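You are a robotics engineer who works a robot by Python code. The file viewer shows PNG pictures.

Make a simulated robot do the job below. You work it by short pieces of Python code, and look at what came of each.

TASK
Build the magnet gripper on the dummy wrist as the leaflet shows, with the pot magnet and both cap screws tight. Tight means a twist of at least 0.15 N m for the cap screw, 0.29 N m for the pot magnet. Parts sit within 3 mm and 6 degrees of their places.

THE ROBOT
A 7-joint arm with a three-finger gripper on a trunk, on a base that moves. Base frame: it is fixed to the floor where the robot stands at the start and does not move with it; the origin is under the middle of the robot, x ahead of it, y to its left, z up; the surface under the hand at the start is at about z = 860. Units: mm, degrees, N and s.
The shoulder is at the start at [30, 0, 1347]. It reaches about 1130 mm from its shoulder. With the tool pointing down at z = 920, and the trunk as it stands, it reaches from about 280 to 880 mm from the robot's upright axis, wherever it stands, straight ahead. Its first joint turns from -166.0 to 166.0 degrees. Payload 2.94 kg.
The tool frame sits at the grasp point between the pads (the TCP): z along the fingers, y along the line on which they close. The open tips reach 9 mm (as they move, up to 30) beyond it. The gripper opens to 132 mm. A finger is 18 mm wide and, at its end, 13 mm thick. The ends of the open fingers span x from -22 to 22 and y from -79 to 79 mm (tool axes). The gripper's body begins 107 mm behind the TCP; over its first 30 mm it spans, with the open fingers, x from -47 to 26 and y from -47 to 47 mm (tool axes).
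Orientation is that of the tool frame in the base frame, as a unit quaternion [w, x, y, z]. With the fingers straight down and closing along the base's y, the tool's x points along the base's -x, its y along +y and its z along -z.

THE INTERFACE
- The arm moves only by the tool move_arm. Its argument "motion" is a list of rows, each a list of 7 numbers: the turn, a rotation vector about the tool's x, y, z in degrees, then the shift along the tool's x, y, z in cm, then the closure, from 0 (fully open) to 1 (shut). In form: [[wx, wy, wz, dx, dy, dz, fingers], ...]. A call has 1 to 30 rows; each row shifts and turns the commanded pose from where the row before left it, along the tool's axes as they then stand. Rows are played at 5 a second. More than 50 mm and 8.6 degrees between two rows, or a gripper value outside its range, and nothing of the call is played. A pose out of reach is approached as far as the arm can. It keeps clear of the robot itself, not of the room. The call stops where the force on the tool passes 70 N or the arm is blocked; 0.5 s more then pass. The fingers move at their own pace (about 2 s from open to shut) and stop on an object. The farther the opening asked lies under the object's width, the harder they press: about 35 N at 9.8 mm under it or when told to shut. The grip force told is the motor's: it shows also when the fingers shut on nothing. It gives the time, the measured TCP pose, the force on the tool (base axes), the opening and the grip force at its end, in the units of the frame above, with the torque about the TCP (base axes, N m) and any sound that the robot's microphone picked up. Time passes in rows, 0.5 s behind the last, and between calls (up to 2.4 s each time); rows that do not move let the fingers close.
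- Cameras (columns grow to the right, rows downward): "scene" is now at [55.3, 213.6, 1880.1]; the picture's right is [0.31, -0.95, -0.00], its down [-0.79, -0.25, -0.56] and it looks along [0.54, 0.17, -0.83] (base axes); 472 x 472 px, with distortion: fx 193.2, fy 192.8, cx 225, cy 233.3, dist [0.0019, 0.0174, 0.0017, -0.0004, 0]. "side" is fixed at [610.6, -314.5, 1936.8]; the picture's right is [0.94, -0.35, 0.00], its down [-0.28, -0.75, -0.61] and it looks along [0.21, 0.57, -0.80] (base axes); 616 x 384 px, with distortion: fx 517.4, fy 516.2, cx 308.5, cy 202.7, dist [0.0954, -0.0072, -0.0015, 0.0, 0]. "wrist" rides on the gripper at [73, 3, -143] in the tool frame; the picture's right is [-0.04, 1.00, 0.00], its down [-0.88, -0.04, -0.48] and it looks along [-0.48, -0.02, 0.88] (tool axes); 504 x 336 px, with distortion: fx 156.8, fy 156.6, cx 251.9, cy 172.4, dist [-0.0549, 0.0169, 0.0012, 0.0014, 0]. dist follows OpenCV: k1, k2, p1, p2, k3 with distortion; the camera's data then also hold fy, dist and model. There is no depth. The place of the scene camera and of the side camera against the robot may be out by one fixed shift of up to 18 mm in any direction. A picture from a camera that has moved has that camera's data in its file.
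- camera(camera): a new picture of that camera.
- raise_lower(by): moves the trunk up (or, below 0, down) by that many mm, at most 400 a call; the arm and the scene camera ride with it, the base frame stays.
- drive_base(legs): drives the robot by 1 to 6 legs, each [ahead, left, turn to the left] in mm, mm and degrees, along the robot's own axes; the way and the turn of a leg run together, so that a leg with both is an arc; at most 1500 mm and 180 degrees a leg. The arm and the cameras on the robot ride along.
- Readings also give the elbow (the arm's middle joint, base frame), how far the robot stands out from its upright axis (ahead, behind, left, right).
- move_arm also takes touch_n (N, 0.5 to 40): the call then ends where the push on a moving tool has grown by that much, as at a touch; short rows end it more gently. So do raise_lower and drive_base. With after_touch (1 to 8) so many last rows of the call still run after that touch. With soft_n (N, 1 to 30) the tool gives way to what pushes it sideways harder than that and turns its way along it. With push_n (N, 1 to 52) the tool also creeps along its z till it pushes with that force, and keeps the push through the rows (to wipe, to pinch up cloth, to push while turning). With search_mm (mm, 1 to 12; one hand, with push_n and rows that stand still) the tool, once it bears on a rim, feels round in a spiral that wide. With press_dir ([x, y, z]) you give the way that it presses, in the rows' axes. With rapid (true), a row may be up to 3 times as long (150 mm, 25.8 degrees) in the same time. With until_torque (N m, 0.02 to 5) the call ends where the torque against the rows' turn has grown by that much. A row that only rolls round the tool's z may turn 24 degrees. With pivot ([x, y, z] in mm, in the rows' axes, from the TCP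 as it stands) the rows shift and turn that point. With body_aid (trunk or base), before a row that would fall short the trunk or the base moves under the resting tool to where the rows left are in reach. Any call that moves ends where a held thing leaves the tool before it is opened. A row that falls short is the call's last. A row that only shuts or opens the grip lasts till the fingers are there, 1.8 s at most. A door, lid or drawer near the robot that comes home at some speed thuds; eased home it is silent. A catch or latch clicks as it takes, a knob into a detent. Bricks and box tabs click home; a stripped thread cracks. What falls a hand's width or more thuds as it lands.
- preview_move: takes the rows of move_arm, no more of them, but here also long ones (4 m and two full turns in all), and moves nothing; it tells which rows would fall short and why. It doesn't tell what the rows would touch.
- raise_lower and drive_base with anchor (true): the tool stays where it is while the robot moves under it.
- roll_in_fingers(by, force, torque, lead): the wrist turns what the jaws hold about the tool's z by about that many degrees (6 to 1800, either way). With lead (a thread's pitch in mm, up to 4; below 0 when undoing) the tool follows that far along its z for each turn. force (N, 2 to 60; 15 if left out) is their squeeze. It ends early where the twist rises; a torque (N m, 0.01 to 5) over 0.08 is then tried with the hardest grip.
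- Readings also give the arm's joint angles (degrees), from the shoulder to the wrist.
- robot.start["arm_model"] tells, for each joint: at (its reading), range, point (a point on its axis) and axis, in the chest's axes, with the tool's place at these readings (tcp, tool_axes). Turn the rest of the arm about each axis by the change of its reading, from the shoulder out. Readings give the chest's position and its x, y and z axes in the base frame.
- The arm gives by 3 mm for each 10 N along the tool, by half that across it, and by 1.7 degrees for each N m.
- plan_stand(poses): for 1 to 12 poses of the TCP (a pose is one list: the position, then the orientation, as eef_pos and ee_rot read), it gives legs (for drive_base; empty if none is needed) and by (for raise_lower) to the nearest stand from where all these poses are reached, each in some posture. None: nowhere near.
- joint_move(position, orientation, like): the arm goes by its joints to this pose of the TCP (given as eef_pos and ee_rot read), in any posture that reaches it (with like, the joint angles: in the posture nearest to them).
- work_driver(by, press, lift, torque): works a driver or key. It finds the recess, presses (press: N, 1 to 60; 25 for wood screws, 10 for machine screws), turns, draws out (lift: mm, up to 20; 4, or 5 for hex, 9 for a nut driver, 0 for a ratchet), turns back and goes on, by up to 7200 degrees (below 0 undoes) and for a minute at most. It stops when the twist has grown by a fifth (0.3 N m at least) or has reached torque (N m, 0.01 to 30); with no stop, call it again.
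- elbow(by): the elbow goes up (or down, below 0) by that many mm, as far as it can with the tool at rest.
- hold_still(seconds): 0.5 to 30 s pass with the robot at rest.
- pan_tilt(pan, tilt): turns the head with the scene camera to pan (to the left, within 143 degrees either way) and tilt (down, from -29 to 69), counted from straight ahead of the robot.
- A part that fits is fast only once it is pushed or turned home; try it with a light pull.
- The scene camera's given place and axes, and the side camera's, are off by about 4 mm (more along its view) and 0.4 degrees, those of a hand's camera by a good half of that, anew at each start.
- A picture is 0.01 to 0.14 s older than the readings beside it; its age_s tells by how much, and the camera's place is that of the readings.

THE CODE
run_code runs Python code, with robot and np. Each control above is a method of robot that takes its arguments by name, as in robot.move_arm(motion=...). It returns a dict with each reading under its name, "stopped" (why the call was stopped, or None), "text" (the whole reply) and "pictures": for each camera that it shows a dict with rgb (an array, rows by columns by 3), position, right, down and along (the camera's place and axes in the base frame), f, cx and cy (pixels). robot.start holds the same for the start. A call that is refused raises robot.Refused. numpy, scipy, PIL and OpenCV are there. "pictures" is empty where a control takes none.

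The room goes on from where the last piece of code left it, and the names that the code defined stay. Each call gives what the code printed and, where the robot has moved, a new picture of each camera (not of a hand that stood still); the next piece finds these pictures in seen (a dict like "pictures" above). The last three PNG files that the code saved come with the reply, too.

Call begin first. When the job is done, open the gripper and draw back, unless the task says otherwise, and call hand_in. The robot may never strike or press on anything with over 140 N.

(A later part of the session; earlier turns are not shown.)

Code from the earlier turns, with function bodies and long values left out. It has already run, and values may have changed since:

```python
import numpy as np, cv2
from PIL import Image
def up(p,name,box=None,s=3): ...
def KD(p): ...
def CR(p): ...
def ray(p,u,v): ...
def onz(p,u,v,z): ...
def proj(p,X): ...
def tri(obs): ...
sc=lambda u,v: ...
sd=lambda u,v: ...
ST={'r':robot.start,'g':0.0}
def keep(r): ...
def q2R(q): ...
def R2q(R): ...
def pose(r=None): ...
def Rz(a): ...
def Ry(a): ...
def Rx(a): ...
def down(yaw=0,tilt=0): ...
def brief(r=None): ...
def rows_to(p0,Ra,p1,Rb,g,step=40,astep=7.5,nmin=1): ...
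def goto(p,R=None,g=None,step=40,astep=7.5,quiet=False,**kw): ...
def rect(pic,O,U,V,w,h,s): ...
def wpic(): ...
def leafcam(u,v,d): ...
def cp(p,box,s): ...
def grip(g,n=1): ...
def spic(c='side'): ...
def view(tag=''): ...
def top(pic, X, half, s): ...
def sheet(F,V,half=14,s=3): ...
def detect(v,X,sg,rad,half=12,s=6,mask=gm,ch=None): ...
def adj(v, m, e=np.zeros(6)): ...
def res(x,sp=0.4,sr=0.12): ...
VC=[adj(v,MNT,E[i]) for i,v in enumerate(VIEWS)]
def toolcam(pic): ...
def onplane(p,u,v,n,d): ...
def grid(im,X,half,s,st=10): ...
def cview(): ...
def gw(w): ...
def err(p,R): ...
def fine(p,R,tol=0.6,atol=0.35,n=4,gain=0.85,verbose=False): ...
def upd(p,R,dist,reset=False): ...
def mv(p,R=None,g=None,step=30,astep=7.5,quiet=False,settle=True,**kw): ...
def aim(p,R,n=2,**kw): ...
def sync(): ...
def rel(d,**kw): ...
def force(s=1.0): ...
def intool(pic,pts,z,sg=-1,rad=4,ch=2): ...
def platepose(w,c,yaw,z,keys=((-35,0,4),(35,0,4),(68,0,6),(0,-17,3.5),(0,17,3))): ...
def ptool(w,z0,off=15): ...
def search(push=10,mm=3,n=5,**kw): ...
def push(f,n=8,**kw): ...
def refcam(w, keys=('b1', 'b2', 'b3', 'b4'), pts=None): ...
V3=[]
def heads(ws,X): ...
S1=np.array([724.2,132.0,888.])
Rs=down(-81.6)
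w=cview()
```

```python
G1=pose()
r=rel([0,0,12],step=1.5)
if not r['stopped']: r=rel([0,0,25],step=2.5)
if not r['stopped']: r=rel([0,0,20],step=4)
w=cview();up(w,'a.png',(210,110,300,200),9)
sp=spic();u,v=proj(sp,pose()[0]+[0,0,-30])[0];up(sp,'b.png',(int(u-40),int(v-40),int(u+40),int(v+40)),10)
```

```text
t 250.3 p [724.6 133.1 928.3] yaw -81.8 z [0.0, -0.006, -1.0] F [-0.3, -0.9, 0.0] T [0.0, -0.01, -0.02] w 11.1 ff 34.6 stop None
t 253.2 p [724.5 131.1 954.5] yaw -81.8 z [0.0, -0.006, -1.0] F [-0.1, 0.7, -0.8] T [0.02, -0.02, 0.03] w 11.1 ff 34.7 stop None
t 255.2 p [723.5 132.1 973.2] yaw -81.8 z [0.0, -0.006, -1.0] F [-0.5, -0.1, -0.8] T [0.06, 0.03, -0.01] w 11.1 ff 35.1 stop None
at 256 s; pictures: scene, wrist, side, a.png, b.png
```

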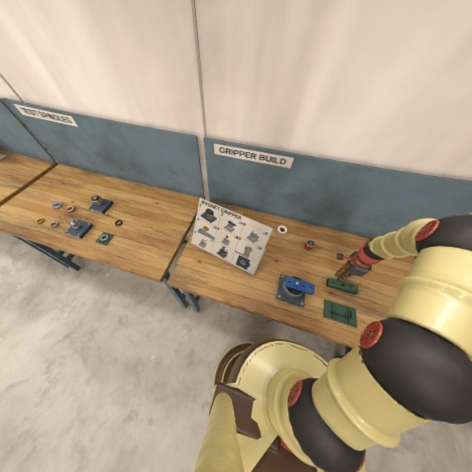

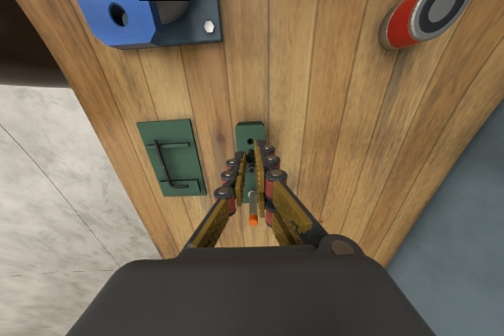

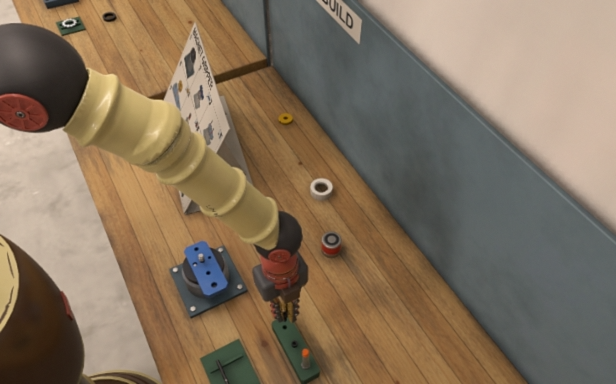

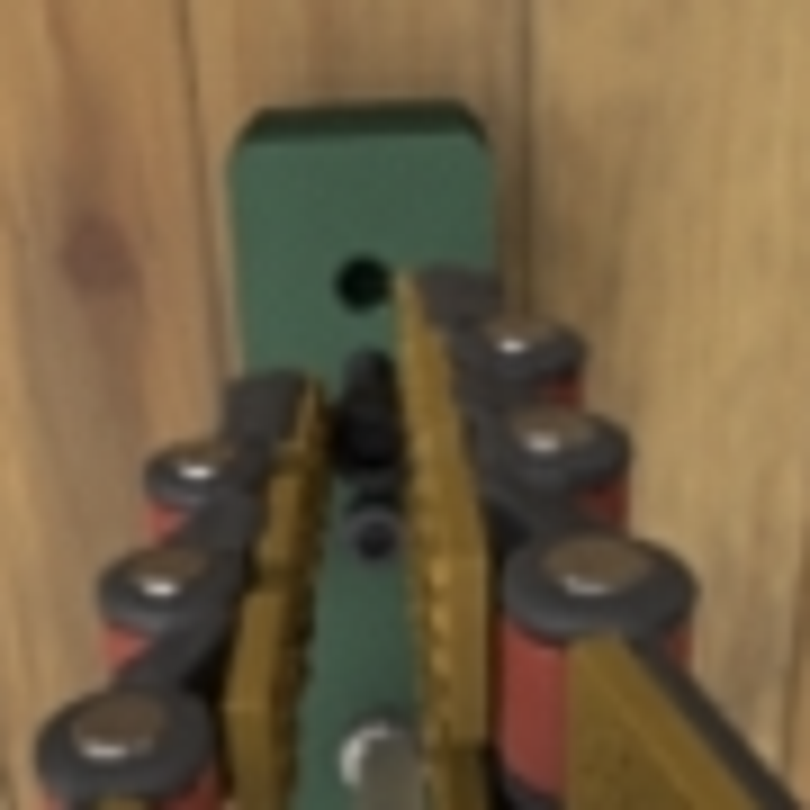

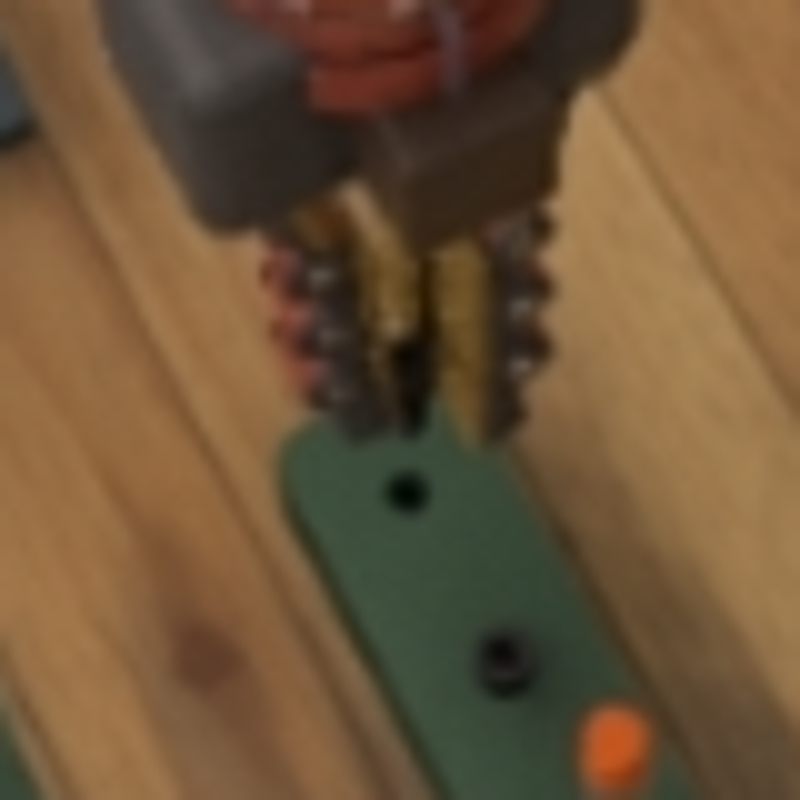

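```python
def screwtool(w,name='a.png',zs=(25.5,53.5)):
    t=toolcam(w); im=np.array(Image.fromarray(w['rgb']).crop((230,130,275,175)).resize((900,900),Image.BICUBIC))
    im=np.clip((im/255.)**0.6*255,0,255).astype(np.uint8)
    a=np.linspace(0,2*np.pi,40)
    for z,rad in ((zs[0],6.5),(zs[1],4)):
        uv=proj(t,np.c_[rad*np.cos(a),0.9+rad*np.sin(a),z+0*a]);uv=((uv-[230,130]+.5)*20).astype(np.int32)
        cv2.polylines(im,[uv],True,(255,0,0),1)
    return im
HL=np.array([590.75,350.75,951.]);HR=np.array([600.9,281.45,951.])
mv([724,132,1045],step=8)
Rs=down(8.3)
tp=HL-Rs@np.array([0,0.9,0])
mv([tp[0],tp[1],1045],Rs,step=12,astep=5)
aim([tp[0],tp[1],1016],Rs,step=5)
w=cview();Image.fromarray(screwtool(w)).save('a.png')
sp=spic();u,v=proj(sp,pose()[0]+[0,0,-40])[0];up(sp,'b.png',(int(u-40),int(v-40),int(u+40),int(v+40)),10)
```

```text
t 258.5 p [ 723.5  131.7 1046.9] yaw -81.8 z [0.0, -0.006, -1.0] F [-0.7, 0.2, -0.2] T [-0.02, 0.02, 0.02] w 11.1 ff 35.2 stop None
t 264.5 p [ 588.1  350.  1042.9] yaw 8.6 z [-0.002, 0.006, -1.0] F [0.1, -1.0, 0.1] T [0.0, 0.01, -0.01] w 11.1 ff 35.2 stop None
t 268.3 p [ 589.9  350.1 1014.5] yaw 8.4 z [0.002, -0.006, -1.0] F [0.1, -0.7, -1.1] T [0.0, 0.0, 0.0] w 11.1 ff 34.5 stop None
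at 269 s; pictures: scene, wrist, side, a.png, b.png
```

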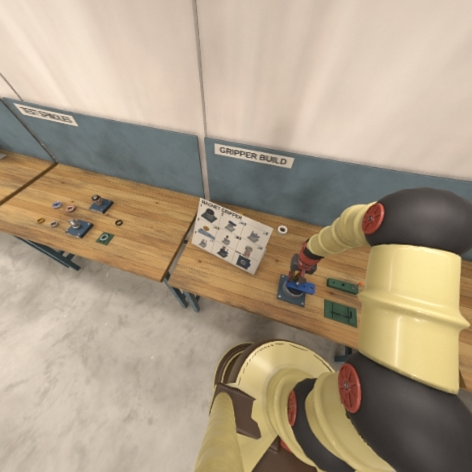

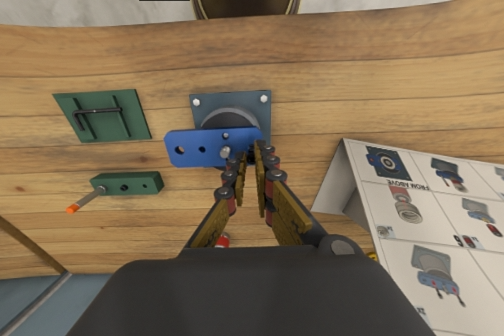

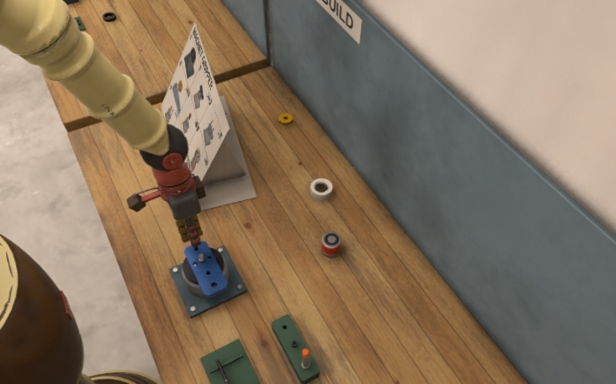

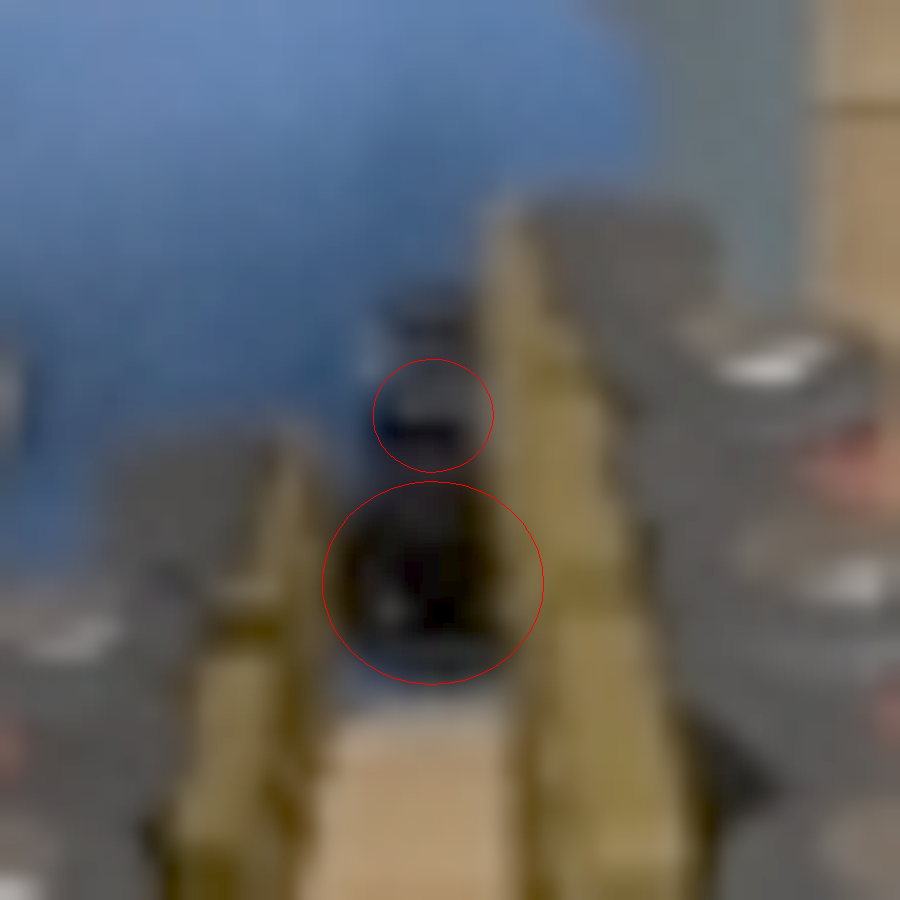

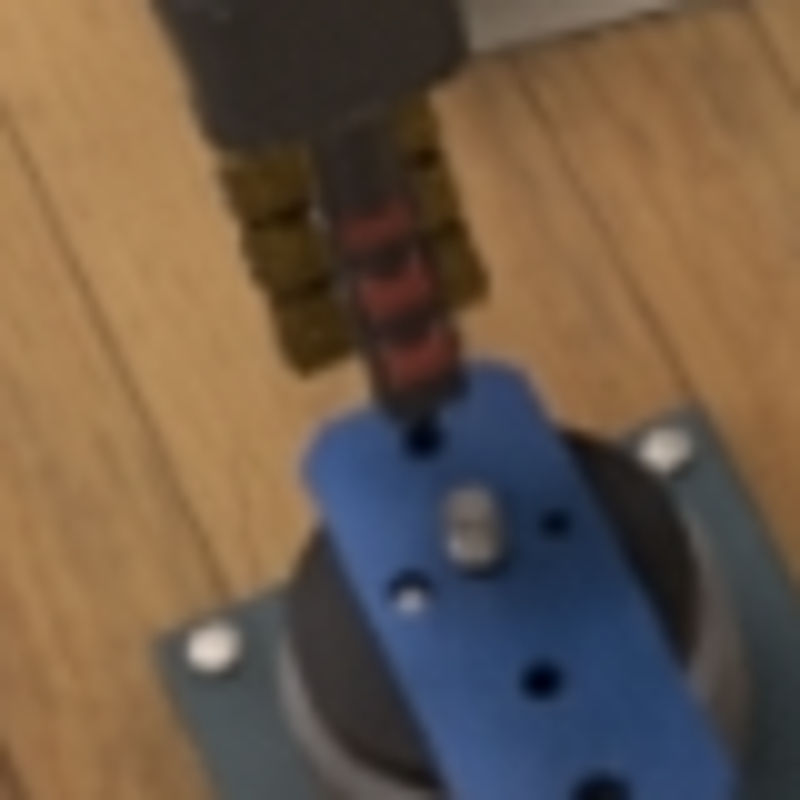

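```python
aim([tp[0],tp[1],1008],Rs,step=2)
r=mv([tp[0],tp[1],982],Rs,step=1,touch_n=3)
print(force(),pose()[0]-tp)
w=cview();Image.fromarray(screwtool(w)).save('a.png')
```

```text
t 271.6 p [ 591.6  349.8 1007.5] yaw 8.4 z [-0.002, 0.002, -1.0] F [0.1, -0.2, 0.1] T [0.0, 0.01, 0.0] w 11.1 ff 34.0 stop None
t 273.2 p [ 593.8  349.3 1003.9] yaw 8.4 z [-0.002, 0.002, -1.0] F [0.4, 0.4, 0.2] T [0.03, 0.01, 0.0] w 11.1 ff 34.6 stop stopped in row 6: the force on the tool changed by as much as was asked; the commanded pose now lies on the row's line, as far along as the tool got
(array([-1.1, -0.3,  0.2]), array([ 0.01, -0.02,  0.01])) [ 2.82 -0.56 52.9 ]
at 275 s; pictures: scene, wrist, side, a.png
```

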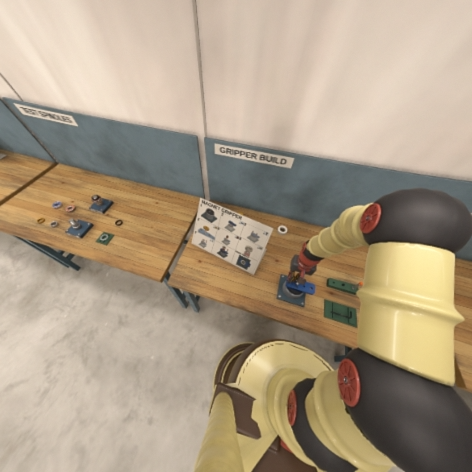

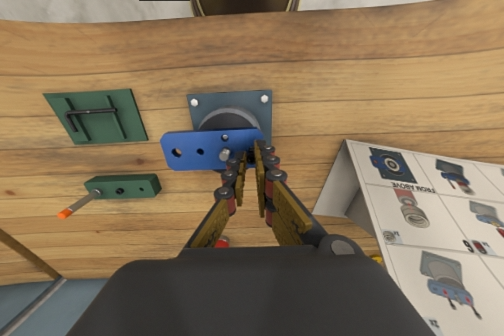

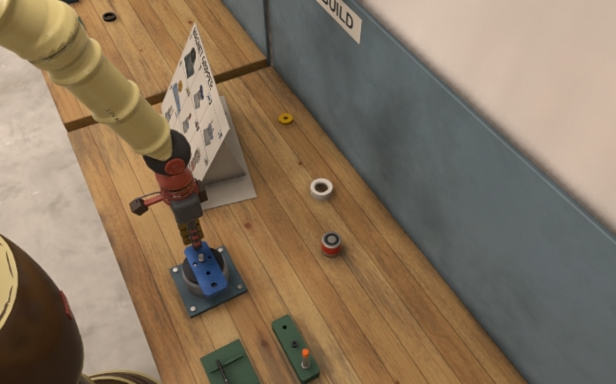

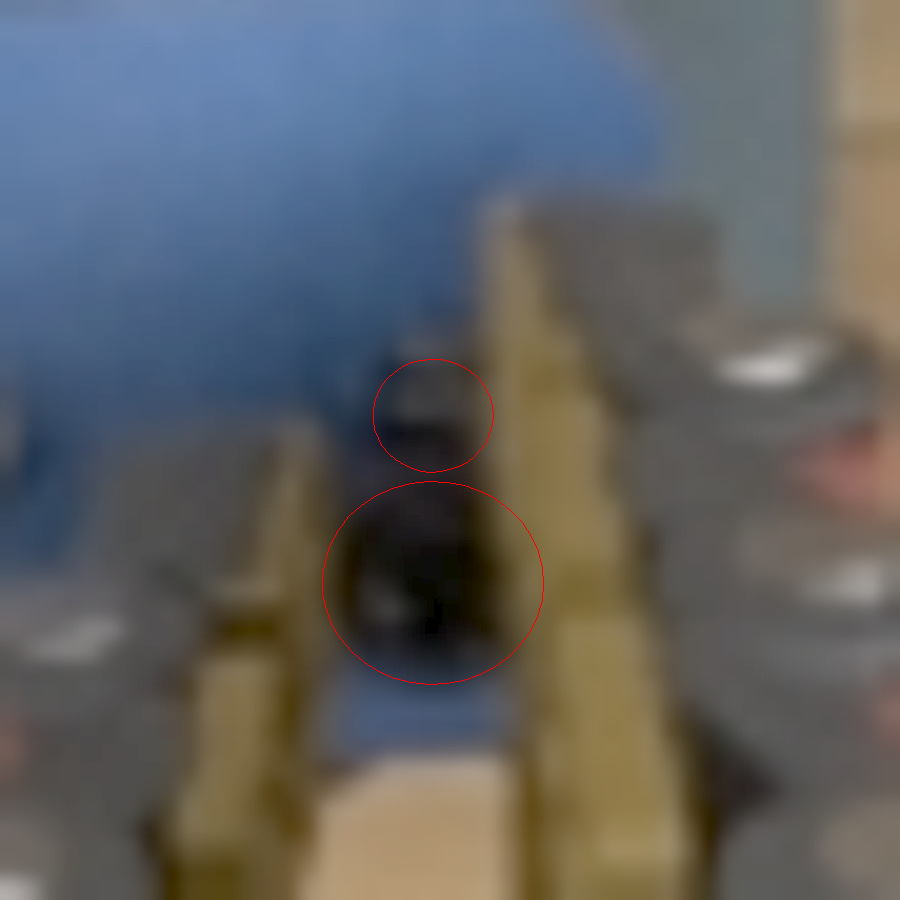

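```python
def centre(p,R,tol=0.6,n=10,ztol=1.5,atol=0.6):
    for i in range(n):
        mv(p,R,quiet=True,step=3)
        e,a=err(p,R)
        if np.hypot(e[0],e[1])<tol and abs(e[2])<ztol and np.abs(a).max()<atol: break
    print('centre',i+1,'tries, err',e,a)
rel([0,0,2],step=2)
centre([tp[0],tp[1],1006],Rs)
r=search(6,3)
print(force(),pose()[0]-tp)
w=cview();Image.fromarray(screwtool(w)).save('a.png')
```

```text
t 275.3 p [ 593.6  348.7 1005. ] yaw 8.4 z [-0.002, 0.002, -1.0] F [-0.1, 0.0, -0.1] T [-0.01, -0.04, 0.01] w 11.1 ff 35.0 stop None
centre 2 tries, err [ 0.28  0.16 -0.5 ] [-0.11 -0.12 -0.08]
stopped in row 5: it sank and bears again, or is held from two sides; the commanded pose is now the measured one
t 284.1 p [590.1 349.7 987.9] yaw 8.3 z [0.003, -0.008, -1.0] F [-0.1, -1.9, -1.2] T [0.04, -0.01, 0.03] w 11.1 ff 35.2 stop stopped in row 5: it sank and bears again, or is held from two sides; the commanded pose is now the measured one
(array([ 0.7, -2.4, -1. ]), array([ 0.01, -0.02,  0.01])) [-0.78 -0.16 36.9 ]
at 286 s; pictures: scene, wrist, side, a.png
```

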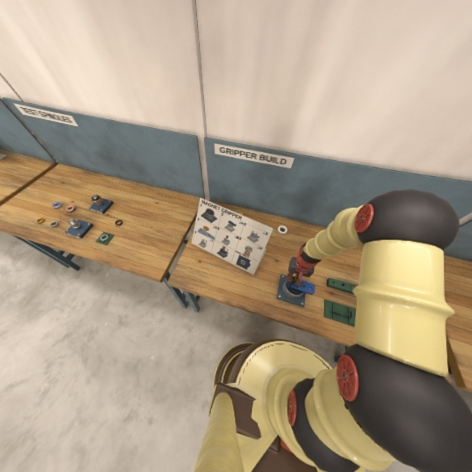

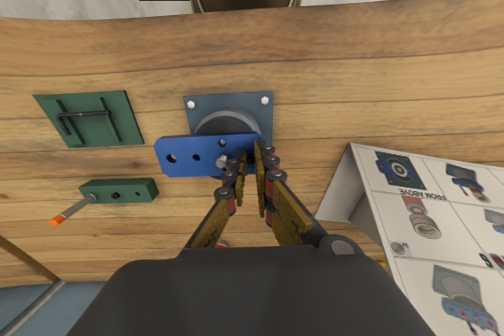

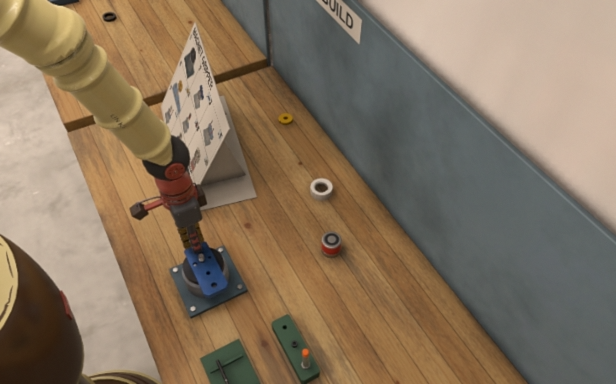

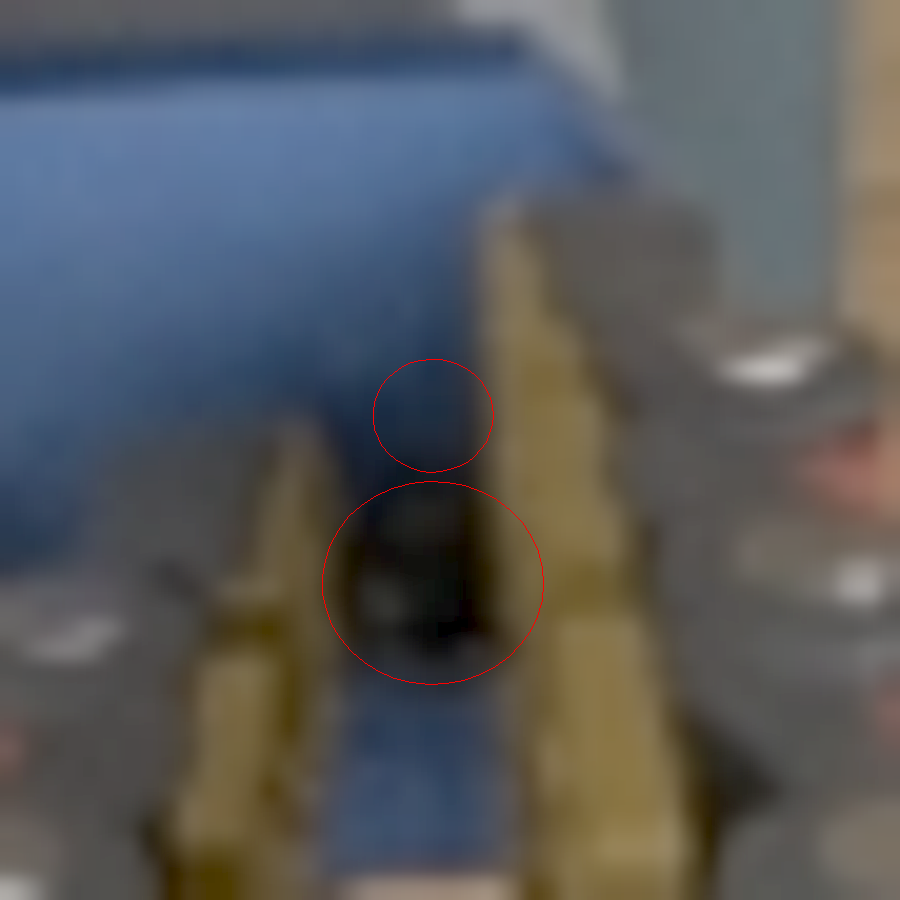

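```python
def tail(r): 
    t=r['text'].split('head pan')[1].split('\n',1)
    return t[1] if len(t)>1 else ''
r=keep(robot.move_arm(motion=[[0,0,7.5,0,0,0,1.0]]*10,push_n=5,until_torque=0.15,pivot=[0,0.9,30]));sync();brief();print(tail(r))
print(force())
r=keep(robot.move_arm(motion=[[0,0,0,0,0,-0.1,1.0]]*3));brief();print(force())
```

```text
t 288.1 p [588.5 350.9 989.5] yaw -66.7 z [0.006, -0.009, -1.0] F [-1.3, -1.4, 3.4] T [-0.08, 0.12, 0.01] w 11.1 ff 35.2 stop None

(array([-1.9, -2.5,  4.8]), array([-0.07,  0.07, -0.03]))
t 289.9 p [588.4 350.9 989.5] yaw -66.7 z [0.006, -0.009, -1.0] F [-0.7, 0.5, -3.8] T [0.0, 0.03, 0.0] w 11.1 ff 35.0 stop None
(array([-0.5,  1.7, -5.1]), array([ 0.03, -0.02,  0.02]))
at 291 s; pictures: scene, wrist, side
```

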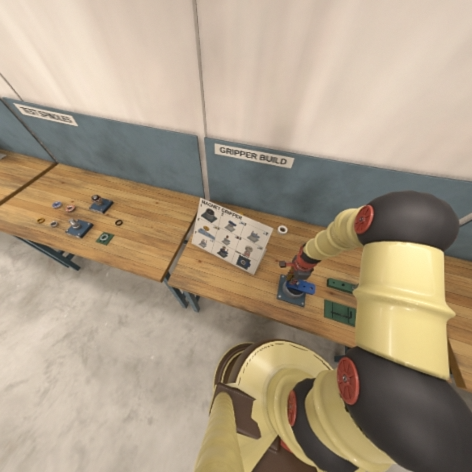

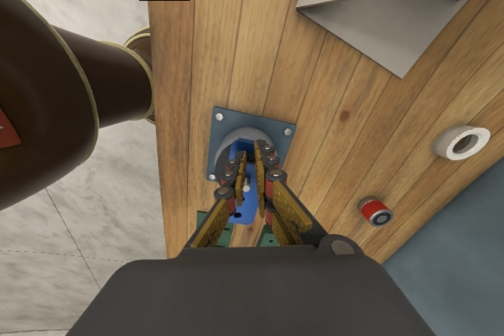

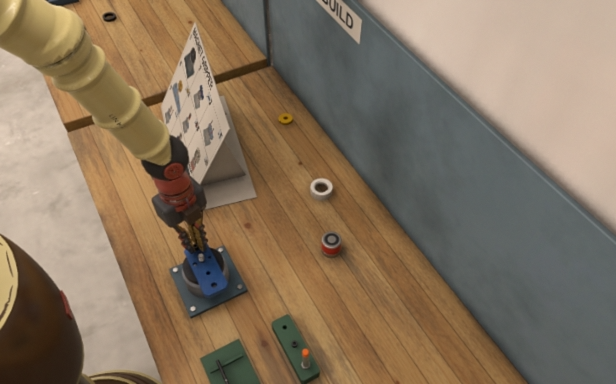

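```python
r=keep(robot.move_arm(motion=[[0,0,0,0,0,0.15,1.0]]));brief()
grip(gw(21));sync();brief()
Rs=down(20)
tp=HL-Rs@np.array([0,0.5,0])
mv([tp[0],tp[1],988.5],Rs,astep=7.5)
centre([tp[0],tp[1],988.3],Rs,tol=0.8,ztol=0.8)
r=keep(robot.roll_in_fingers(by=180,force=15,torque=0.25,lead=1.25));sync();brief();print(tail(r))
```

```text
t 291.2 p [588.5 350.9 989.5] yaw -66.7 z [0.006, -0.009, -1.0] F [-2.9, 1.2, -1.1] T [0.0, 0.03, 0.0] w 11.1 ff 34.7 stop None
t 292.2 p [589.1 349.4 988.7] yaw -66.7 z [0.003, -0.009, -1.0] F [-0.2, 0.3, 0.3] T [-0.04, 0.01, 0.02] w 20.8 ff 0.1 stop None
t 295.0 p [590.2 349.5 987.5] yaw 19.9 z [-0.004, -0.003, -1.0] F [-0.6, -0.3, -0.1] T [0.03, 0.01, 0.01] w 20.8 ff 0.0 stop None
centre 9 tries, err [-0.28  0.08 -0.1 ] [-0.02  0.11 -0.15]
t 319.5 p [589.1 350.3 988.2] yaw 19.8 z [-0.001, -0.008, -1.0] F [-0.3, 1.2, -0.1] T [0.03, -0.03, 0.0] w 17.8 ff 0.0 stop None
fingers rolled: 180.0
strokes: 3
at 320 s; pictures: scene, wrist, side
```

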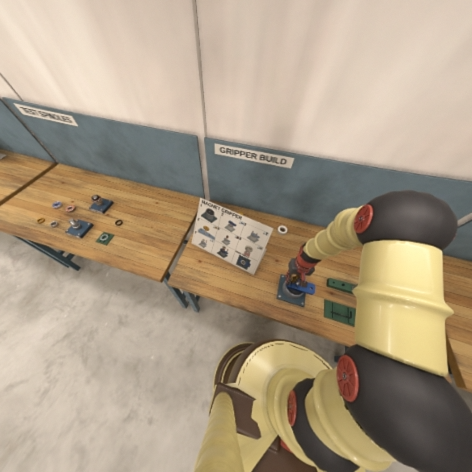

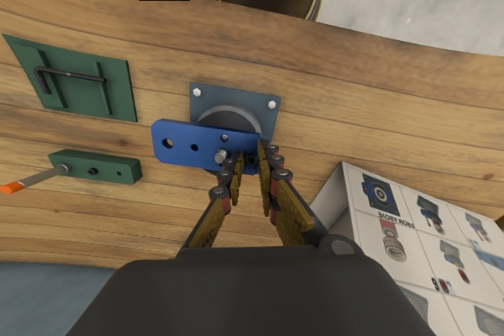

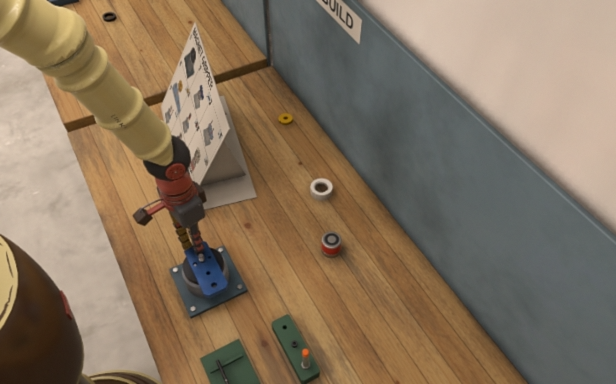

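```python
r=keep(robot.roll_in_fingers(by=720,force=15,torque=0.25,lead=1.25));sync();brief();print(tail(r))
w=cview();up(w,'a.png',(210,110,300,200),9)
```

```text
t 364.4 p [590.3 350.5 986.1] yaw 18.8 z [0.0, -0.014, -1.0] F [0.3, 0.3, -0.2] T [0.04, 0.0, 0.02] w 17.8 ff 0.1 stop None
fingers rolled: 720.0
strokes: 6
at 365 s; pictures: scene, wrist, side, a.png
```

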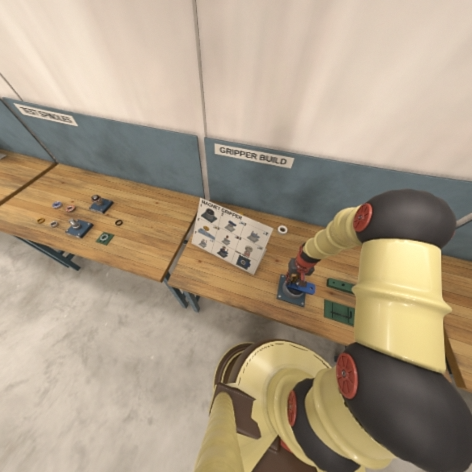

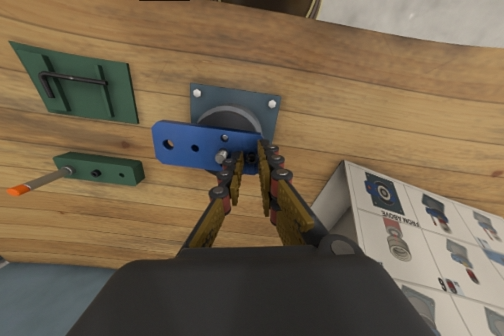

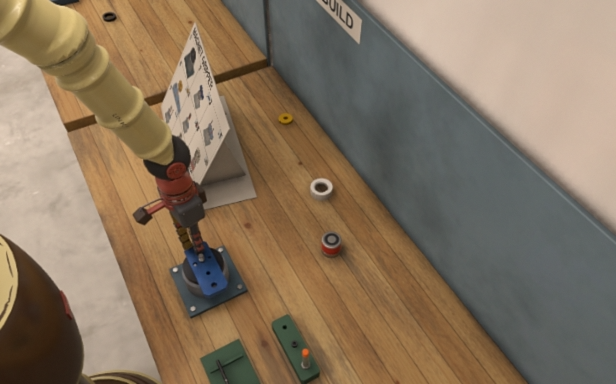

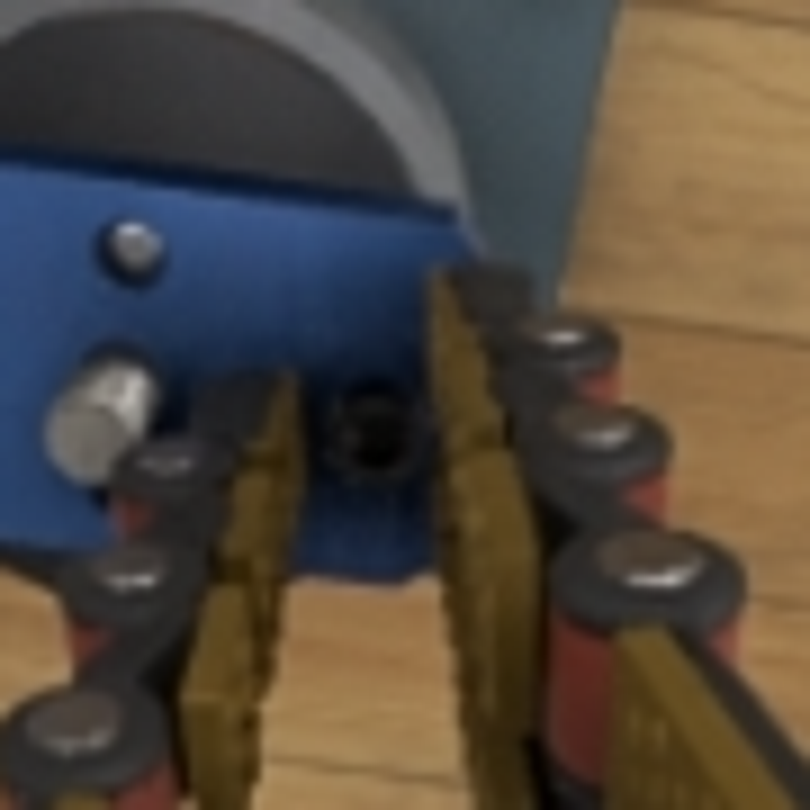

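```python
Rs=down(10)
tp=HL-Rs@np.array([0,0.5,0])
centre([tp[0],tp[1],986.5],Rs,tol=0.9,ztol=0.8,n=6)
r=keep(robot.roll_in_fingers(by=600,force=15,torque=0.25,lead=1.25));sync();brief();print(tail(r))
w=cview();up(w,'a.png',(210,110,300,200),9)
```

```text
centre 2 tries, err [ 0.24  0.86 -0.8 ] [ 0.11  0.01 -0.1 ]
t 403.3 p [589.7 350.7 984.7] yaw -50.0 z [0.003, 0.001, -1.0] F [-0.7, 0.4, 0.2] T [0.01, 0.0, 0.0] w 17.9 ff 0.2 stop None
fingers rolled: 600.0
strokes: 5
at 404 s; pictures: scene, wrist, side, a.png
```

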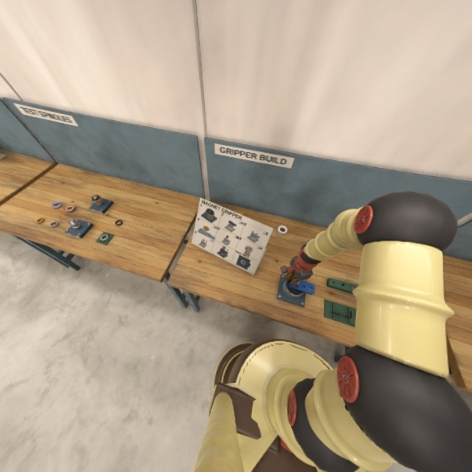

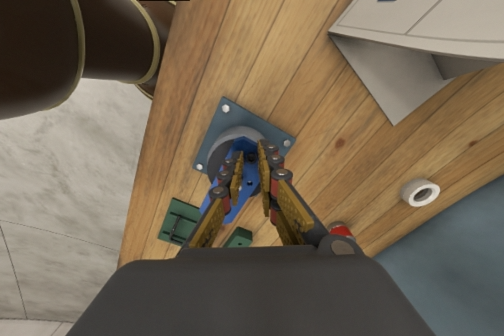

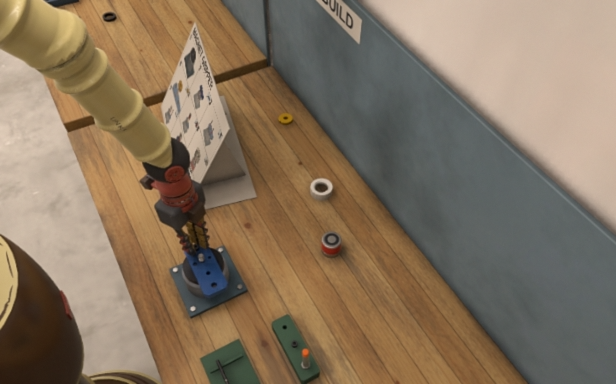

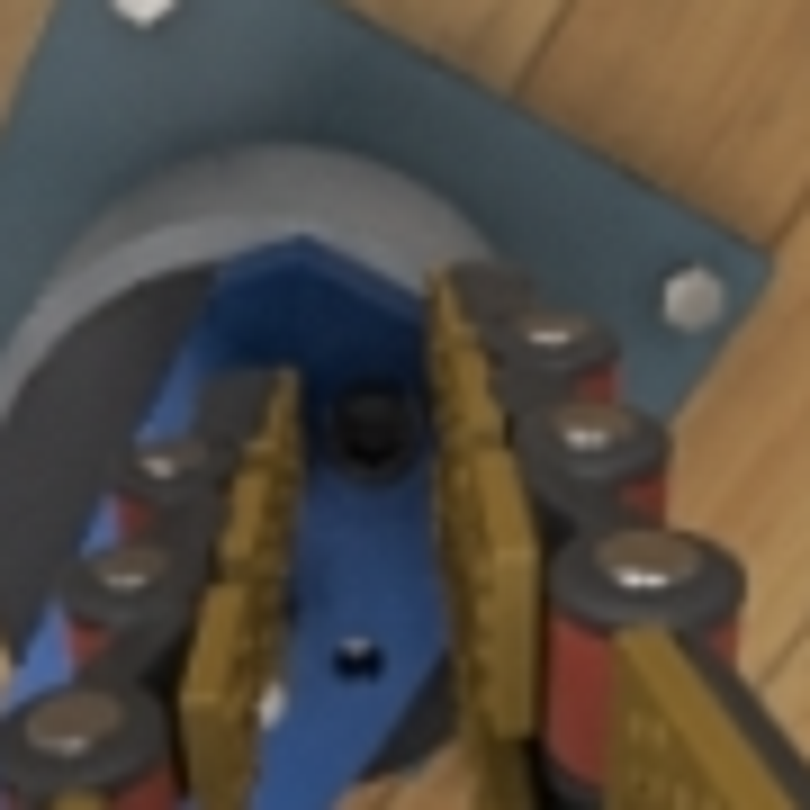

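```python
def stroke(H,y0,total,z,limit=0.22,stepdeg=15,open_w=21,off=0.9,gfull=1.0,pitch=1.25,verbose=True,n=3):
    Rs=down(y0);tp=H-Rs@np.array([0,off,0])
    if ST['g']>gw(open_w)+1e-6: grip(gw(open_w));sync()
    mv([tp[0],tp[1],z],Rs,quiet=True)
    centre([tp[0],tp[1],z],Rs,tol=1.0,ztol=0.8,n=4)
    grip(gfull,2);f,t=force(0.6);print('gripped',ST['r']['grip_width'],f,t)
    done=0
    while done<total:
        r=keep(robot.move_arm(motion=[[0,0,stepdeg/n,0,0,pitch*stepdeg/n/3600,gfull]]*n,until_torque=limit,pivot=[0,off,30]));done+=stepdeg
        f,t=force(0.6)
        if verbose: print(done,'yaw %.1f'%np.degrees(np.arctan2(-pose()[1][0,1],pose()[1][1,1])),pose()[0],f,t,ST['r']['grip_width'],r['stopped'],tail(r) if not r['stopped'] else '')
        if r['stopped'] or abs(t[2])>limit: break
    sync();return done,t
stroke(HL,70,135,985.2,stepdeg=27)
```

```text
centre 3 tries, err [-0.1  -0.26 -0.3 ] [-0.41 -0.01  0.36]
gripped 9.3 [-2.2 -1.7  1.7] [0.   0.08 0.02]
27 yaw 42.6 [590.4 350.  984.1] [-0.3 -2.4  0.8] [ 0.01 -0.04 -0.01] 9.3 None 
54 yaw 15.9 [590.  349.8 983.7] [-2.4  0.1  1.9] [ 0.04  0.   -0.02] 9.3 None 
81 yaw -11.4 [589.6 349.8 983.6] [-3.6 -0.8  0.7] [ 0.    0.12 -0.03] 9.3 None 
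108 yaw -38.3 [588.2 350.8 984.9] [-3.2 -0.6  0.1] [-0.01  0.04 -0.01] 9.3 None 
135 yaw -65.2 [587.9 351.1 984.8] [-4.3 -1.4  0.1] [-0.01  0.14  0.  ] 9.3 None
at 421 s; pictures: scene, wrist, side
```

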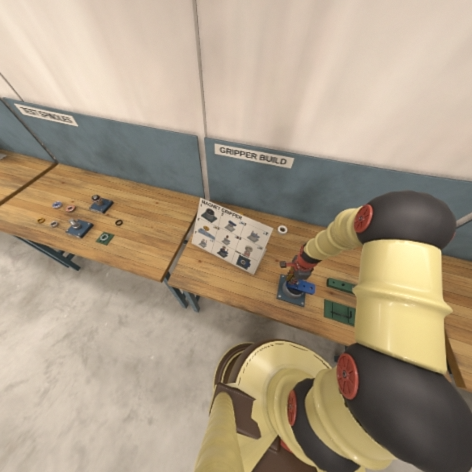

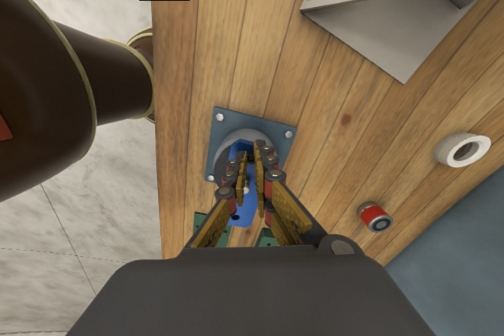

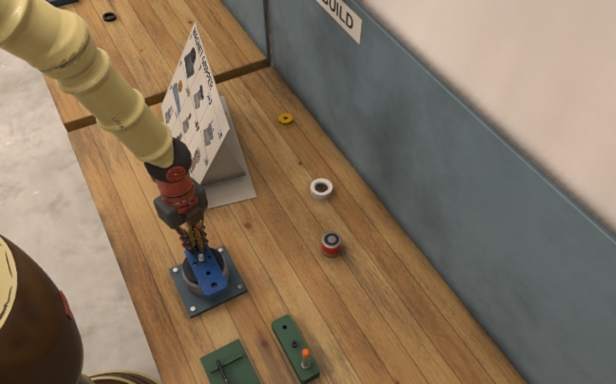

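```python
grip(gw(21));sync()
rel([0,0,18],step=5)
def probe(xy,z0,z1,R,f=4):
    mv([xy[0],xy[1],z0],R,quiet=True,step=10);aim([xy[0],xy[1],z0],R,n=1)
    r=mv([xy[0],xy[1],z1],R,step=1,touch_n=f,quiet=True)
    if not r['stopped']: print('no touch');return None
    zs=[pose()[0][2]]
    r=keep(robot.move_arm(motion=[[0,0,0,0,0,0,ST['g']]]*4,push_n=4));zs.append(pose()[0][2])
    print('touch',pose()[0],zs,r['force']);sync()
    mv([xy[0],xy[1],z0],R,quiet=True,step=4);return np.mean(zs)
grip(gw(3));sync()
Rs=down(8.3)
zh=probe(HL,1003,980,Rs)
mv([HL[0],HL[1],1020],Rs,quiet=True);mv([HR[0]+2,HR[1]-15,1020],Rs,quiet=True)
zp=probe(HR+[2,-15,0],992,975,Rs)
print(zh,zp,zh-zp)
mv([HR[0]+2,HR[1]-15,1020],Rs,quiet=True,g=gw(80));
w=cview();up(w,'a.png',(210,90,330,200),8)
```

```text
t 423.4 p [ 589.3  349.6 1004.1] yaw -65.3 z [-0.001, 0.003, -1.0] F [0.5, 0.3, -1.1] T [0.02, -0.01, 0.01] w 21.1 ff 0.1 stop None
t 428.7 p [ 590.9  351.  1001.8] yaw 8.5 z [-0.002, 0.002, -1.0] F [-0.4, 0.1, 0.1] T [-0.01, -0.02, 0.01] w 2.9 ff 0.1 stop None
touch [588.1 350.4 988.6] [np.float64(988.1), np.float64(988.6)] [-0.1, -1.8, 5.6]
t 442.1 p [603.3 266.3 991.7] yaw 8.3 z [0.002, -0.004, -1.0] F [0.3, 0.4, -0.4] T [0.04, -0.01, 0.01] w 2.9 ff 0.0 stop None
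touch [603.7 266.1 979.9] [np.float64(979.9), np.float64(979.9)] [-1.3, -0.1, 4.7]
988.35 979.9 8.450000000000045
at 450 s; pictures: scene, wrist, side, a.png
```

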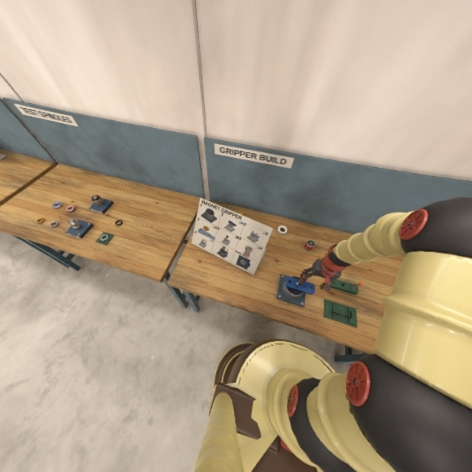

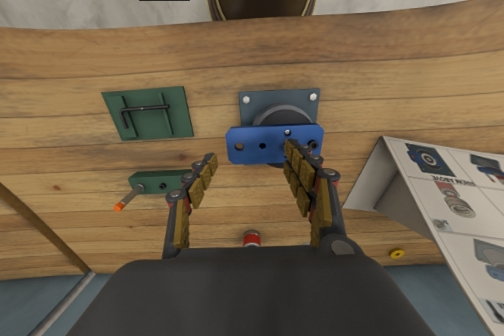

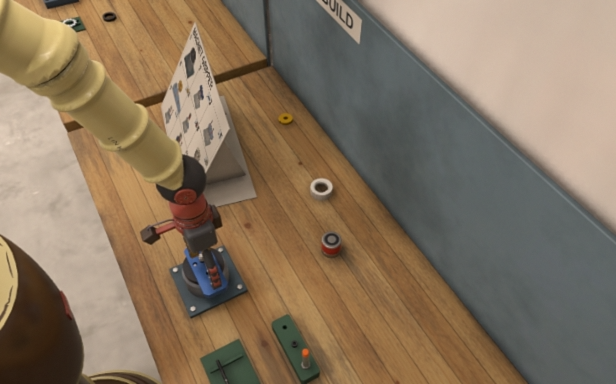

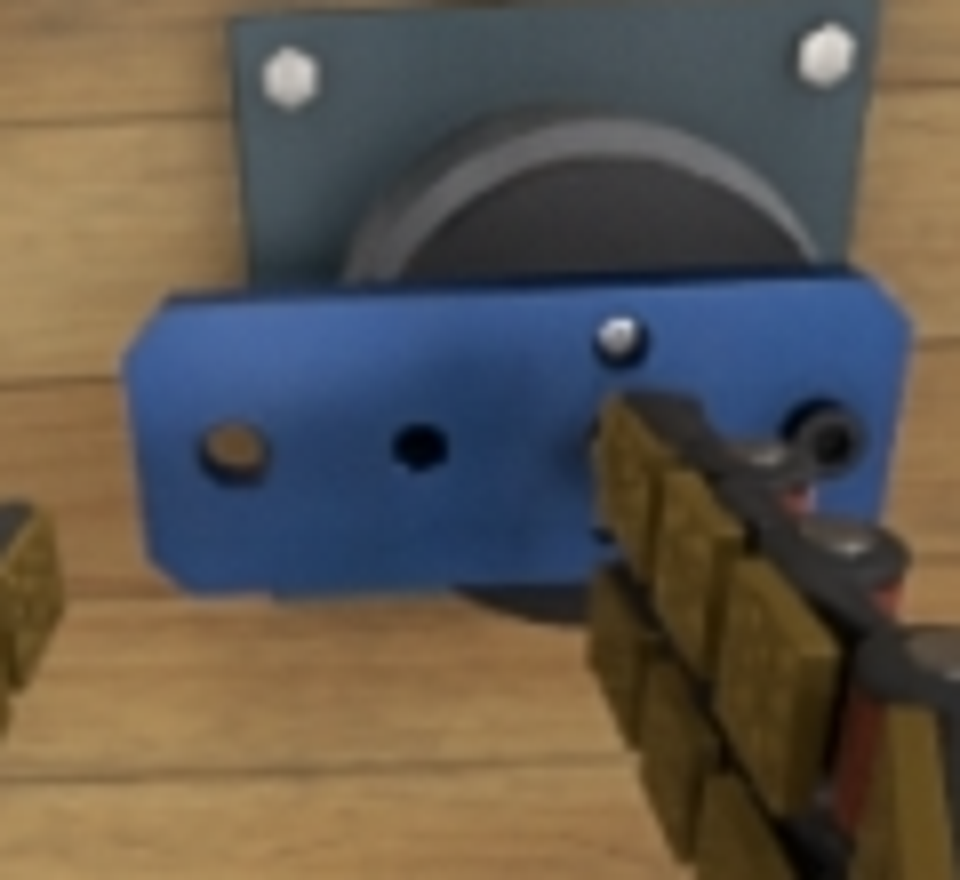

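```python
mv([HL[0],HL[1],1020],Rs,quiet=True,g=gw(21));mv([HL[0],HL[1],1000],down(70),quiet=True)
aim([HL[0],HL[1],993],down(70),step=3)
mv([HL[0],HL[1],983],down(70),step=2)
HLe=HL+[-0.5,0,0]
stroke(HLe,70,135,982.8,stepdeg=15)
```

```text
t 458.0 p [590.7 349.7 992.5] yaw 70.0 z [-0.002, 0.003, -1.0] F [0.0, 0.2, 0.8] T [-0.01, -0.03, 0.01] w 21.0 ff 0.0 stop None
t 459.1 p [591.  348.6 983.5] yaw 70.0 z [-0.002, 0.003, -1.0] F [-1.2, -2.6, 5.6] T [-0.15, -0.02, -0.03] w 21.0 ff 0.1 stop None
centre 4 tries, err [ 0.7   0.34 -0.3 ] [ 0.07 -0.09 -0.21]
gripped 11.1 [-2.   0.8  2.8] [0.01 0.01 0.01]
15 yaw 55.2 [589.4 349.6 982.5] [-0.8  2.3  2.2] [ 0.04 -0.04  0.05] 11.1 None 
30 yaw 40.2 [589.2 349.5 982.5] [-1.5  1.1  2.3] [ 0.   -0.03  0.03] 11.1 None 
45 yaw 25.2 [589.1 349.4 982.5] [-1.5  2.   3.6] [0.02 0.04 0.06] 11.1 None 
60 yaw 10.2 [589.  349.4 982.5] [-2.8  1.3  4.4] [ 0.02 -0.01  0.07] 11.1 None 
75 yaw 2.4 [589.9 349.1 981.9] [-1.9  2.1 -0.6] [ 0.05 -0.01 -0.04] 11.1 stopped in row 3: the torque grew by the amount asked; the commanded pose is now the measured one
at 475 s; pictures: scene, wrist, side
```

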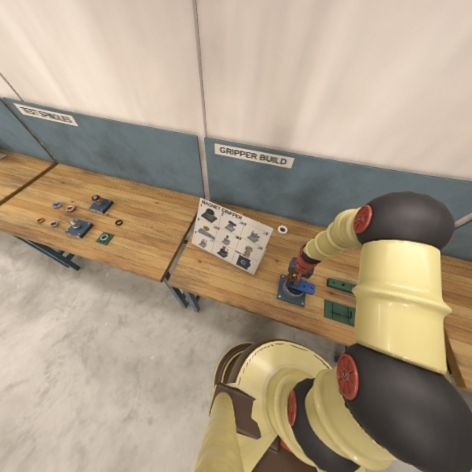

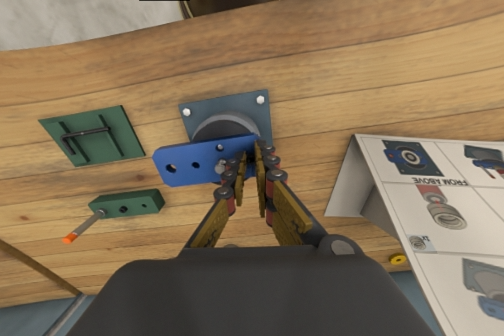

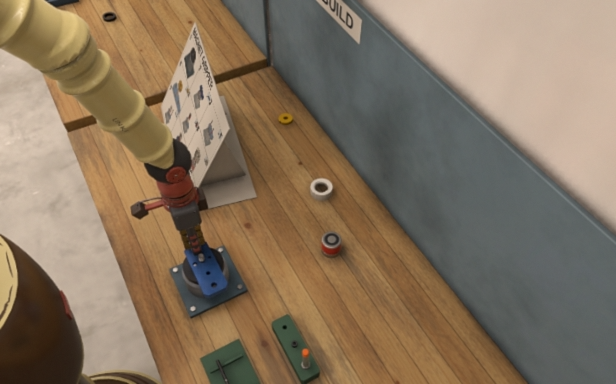

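```python
def yawof(R=None):
    R=pose()[1] if R is None else R; return np.degrees(np.arctan2(-R[0,1],R[1,1]))
def snug(target,off=0.9,st=1.0,n=14,g=1.0,dz=0):
    for i in range(n):
        r=keep(robot.move_arm(motion=[[0,0,st,0,0,dz,g]],pivot=[0,off,30]));f,t=force(1.0)
        print('yaw %.1f'%yawof(),pose()[0],f,t,ST['r']['grip_width'],r['stopped'],tail(r))
        if t[2]>target: break
    sync()
snug(0.26)
```

```text
yaw 1.5 [589.9 349.1 981.9] [-1.2  3.2  1.4] [ 0.06 -0.02  0.02] 11.1 None 
yaw 0.6 [589.9 349.1 981.9] [-2.7  2.3 -0.9] [ 0.04 -0.08  0.05] 11.1 None 
yaw -0.2 [589.9 349.1 981.9] [-1.2  2.8  1.2] [ 0.   -0.02  0.09] 11.1 None 
yaw -1.6 [589.9 349.1 981.9] [-1.9  1.6  2.6] [ 0.05 -0.04  0.05] 11.1 None 
yaw -2.4 [589.9 349.1 981.9] [-0.2 -2.6  1.7] [0.   0.01 0.07] 11.1 None 
yaw -3.4 [589.8 349.1 981.9] [ 2.2 -1.   1.6] [ 0.06 -0.02  0.06] 11.1 None 
yaw -4.4 [589.8 349.1 981.9] [-0.4  0.8  1.3] [0.07 0.   0.11] 11.1 None 
yaw -5.4 [589.8 349.1 981.9] [-1.1 -2.2  1.5] [ 0.02 -0.09  0.08] 11.1 None 
yaw -6.3 [589.8 349.1 981.9] [ 0.  -2.6  1.4] [ 0.02 -0.03  0.06] 11.1 None 
yaw -7.3 [589.8 349.1 981.9] [-1.7  0.5  3.4] [0.02 0.   0.07] 11.1 None 
yaw -8.3 [589.8 349.1 981.9] [-2.7  0.1 -1.7] [ 0.01 -0.03  0.06] 11.1 None 
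yaw -9.6 [589.8 349.  981.9] [ 0.9  3.2 -1.3] [0.08 0.02 0.04] 11.1 None 
yaw -10.4 [589.7 349.1 981.9] [-0.4  3.2 -2.3] [ 0.03 -0.04  0.05] 11.1 None 
yaw -11.5 [589.8 349.  981.9] [ 0.4  2.9 -1.9] [0.   0.   0.08] 11.1 None
at 495 s; pictures: scene, wrist, side
```

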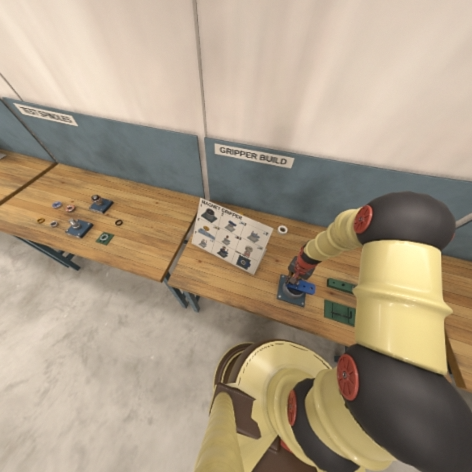

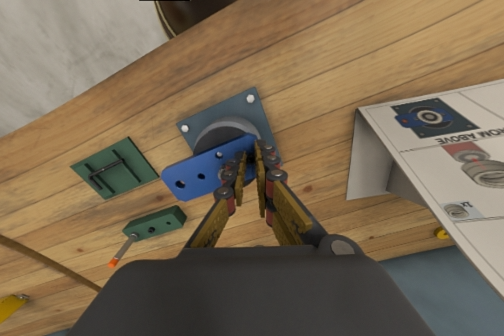

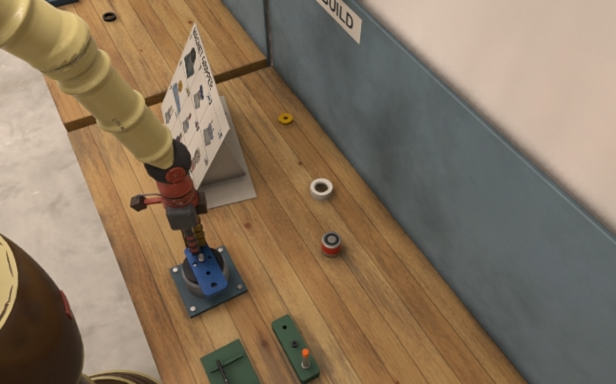

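```python
grip(gw(20));sync()
rel([0,0,2],quiet=True)
Rs=down(10);tp=HLe-Rs@np.array([0,0.7,0])
mv([tp[0],tp[1],984],Rs,quiet=True)
centre([tp[0],tp[1],983.3],Rs,tol=0.9,ztol=0.5,n=8);print(force())
r=keep(robot.roll_in_fingers(by=240,force=35,torque=0.25,lead=1.25));sync();brief();print(tail(r))
w=cview();up(w,'a.png',(210,110,300,200),9)
```

```text
centre 8 tries, err [0.27 1.36 0.2 ] [-0.04  0.46  0.02]
(array([-0.4, -0.1, -0.6]), array([0.02, 0.  , 0.02]))
t 533.9 p [588.6 351.2 984.6] yaw -48.7 z [0.004, 0.005, -1.0] F [0.0, 0.0, 0.1] T [0.0, 0.01, 0.02] w 17.2 ff 0.0 stop the twist at the wrist rose to the torque asked for
fingers rolled: 173.0
strokes: 4
stopped: the twist at the wrist rose to the torque asked for
at 535 s; pictures: scene, wrist, side, a.png
```

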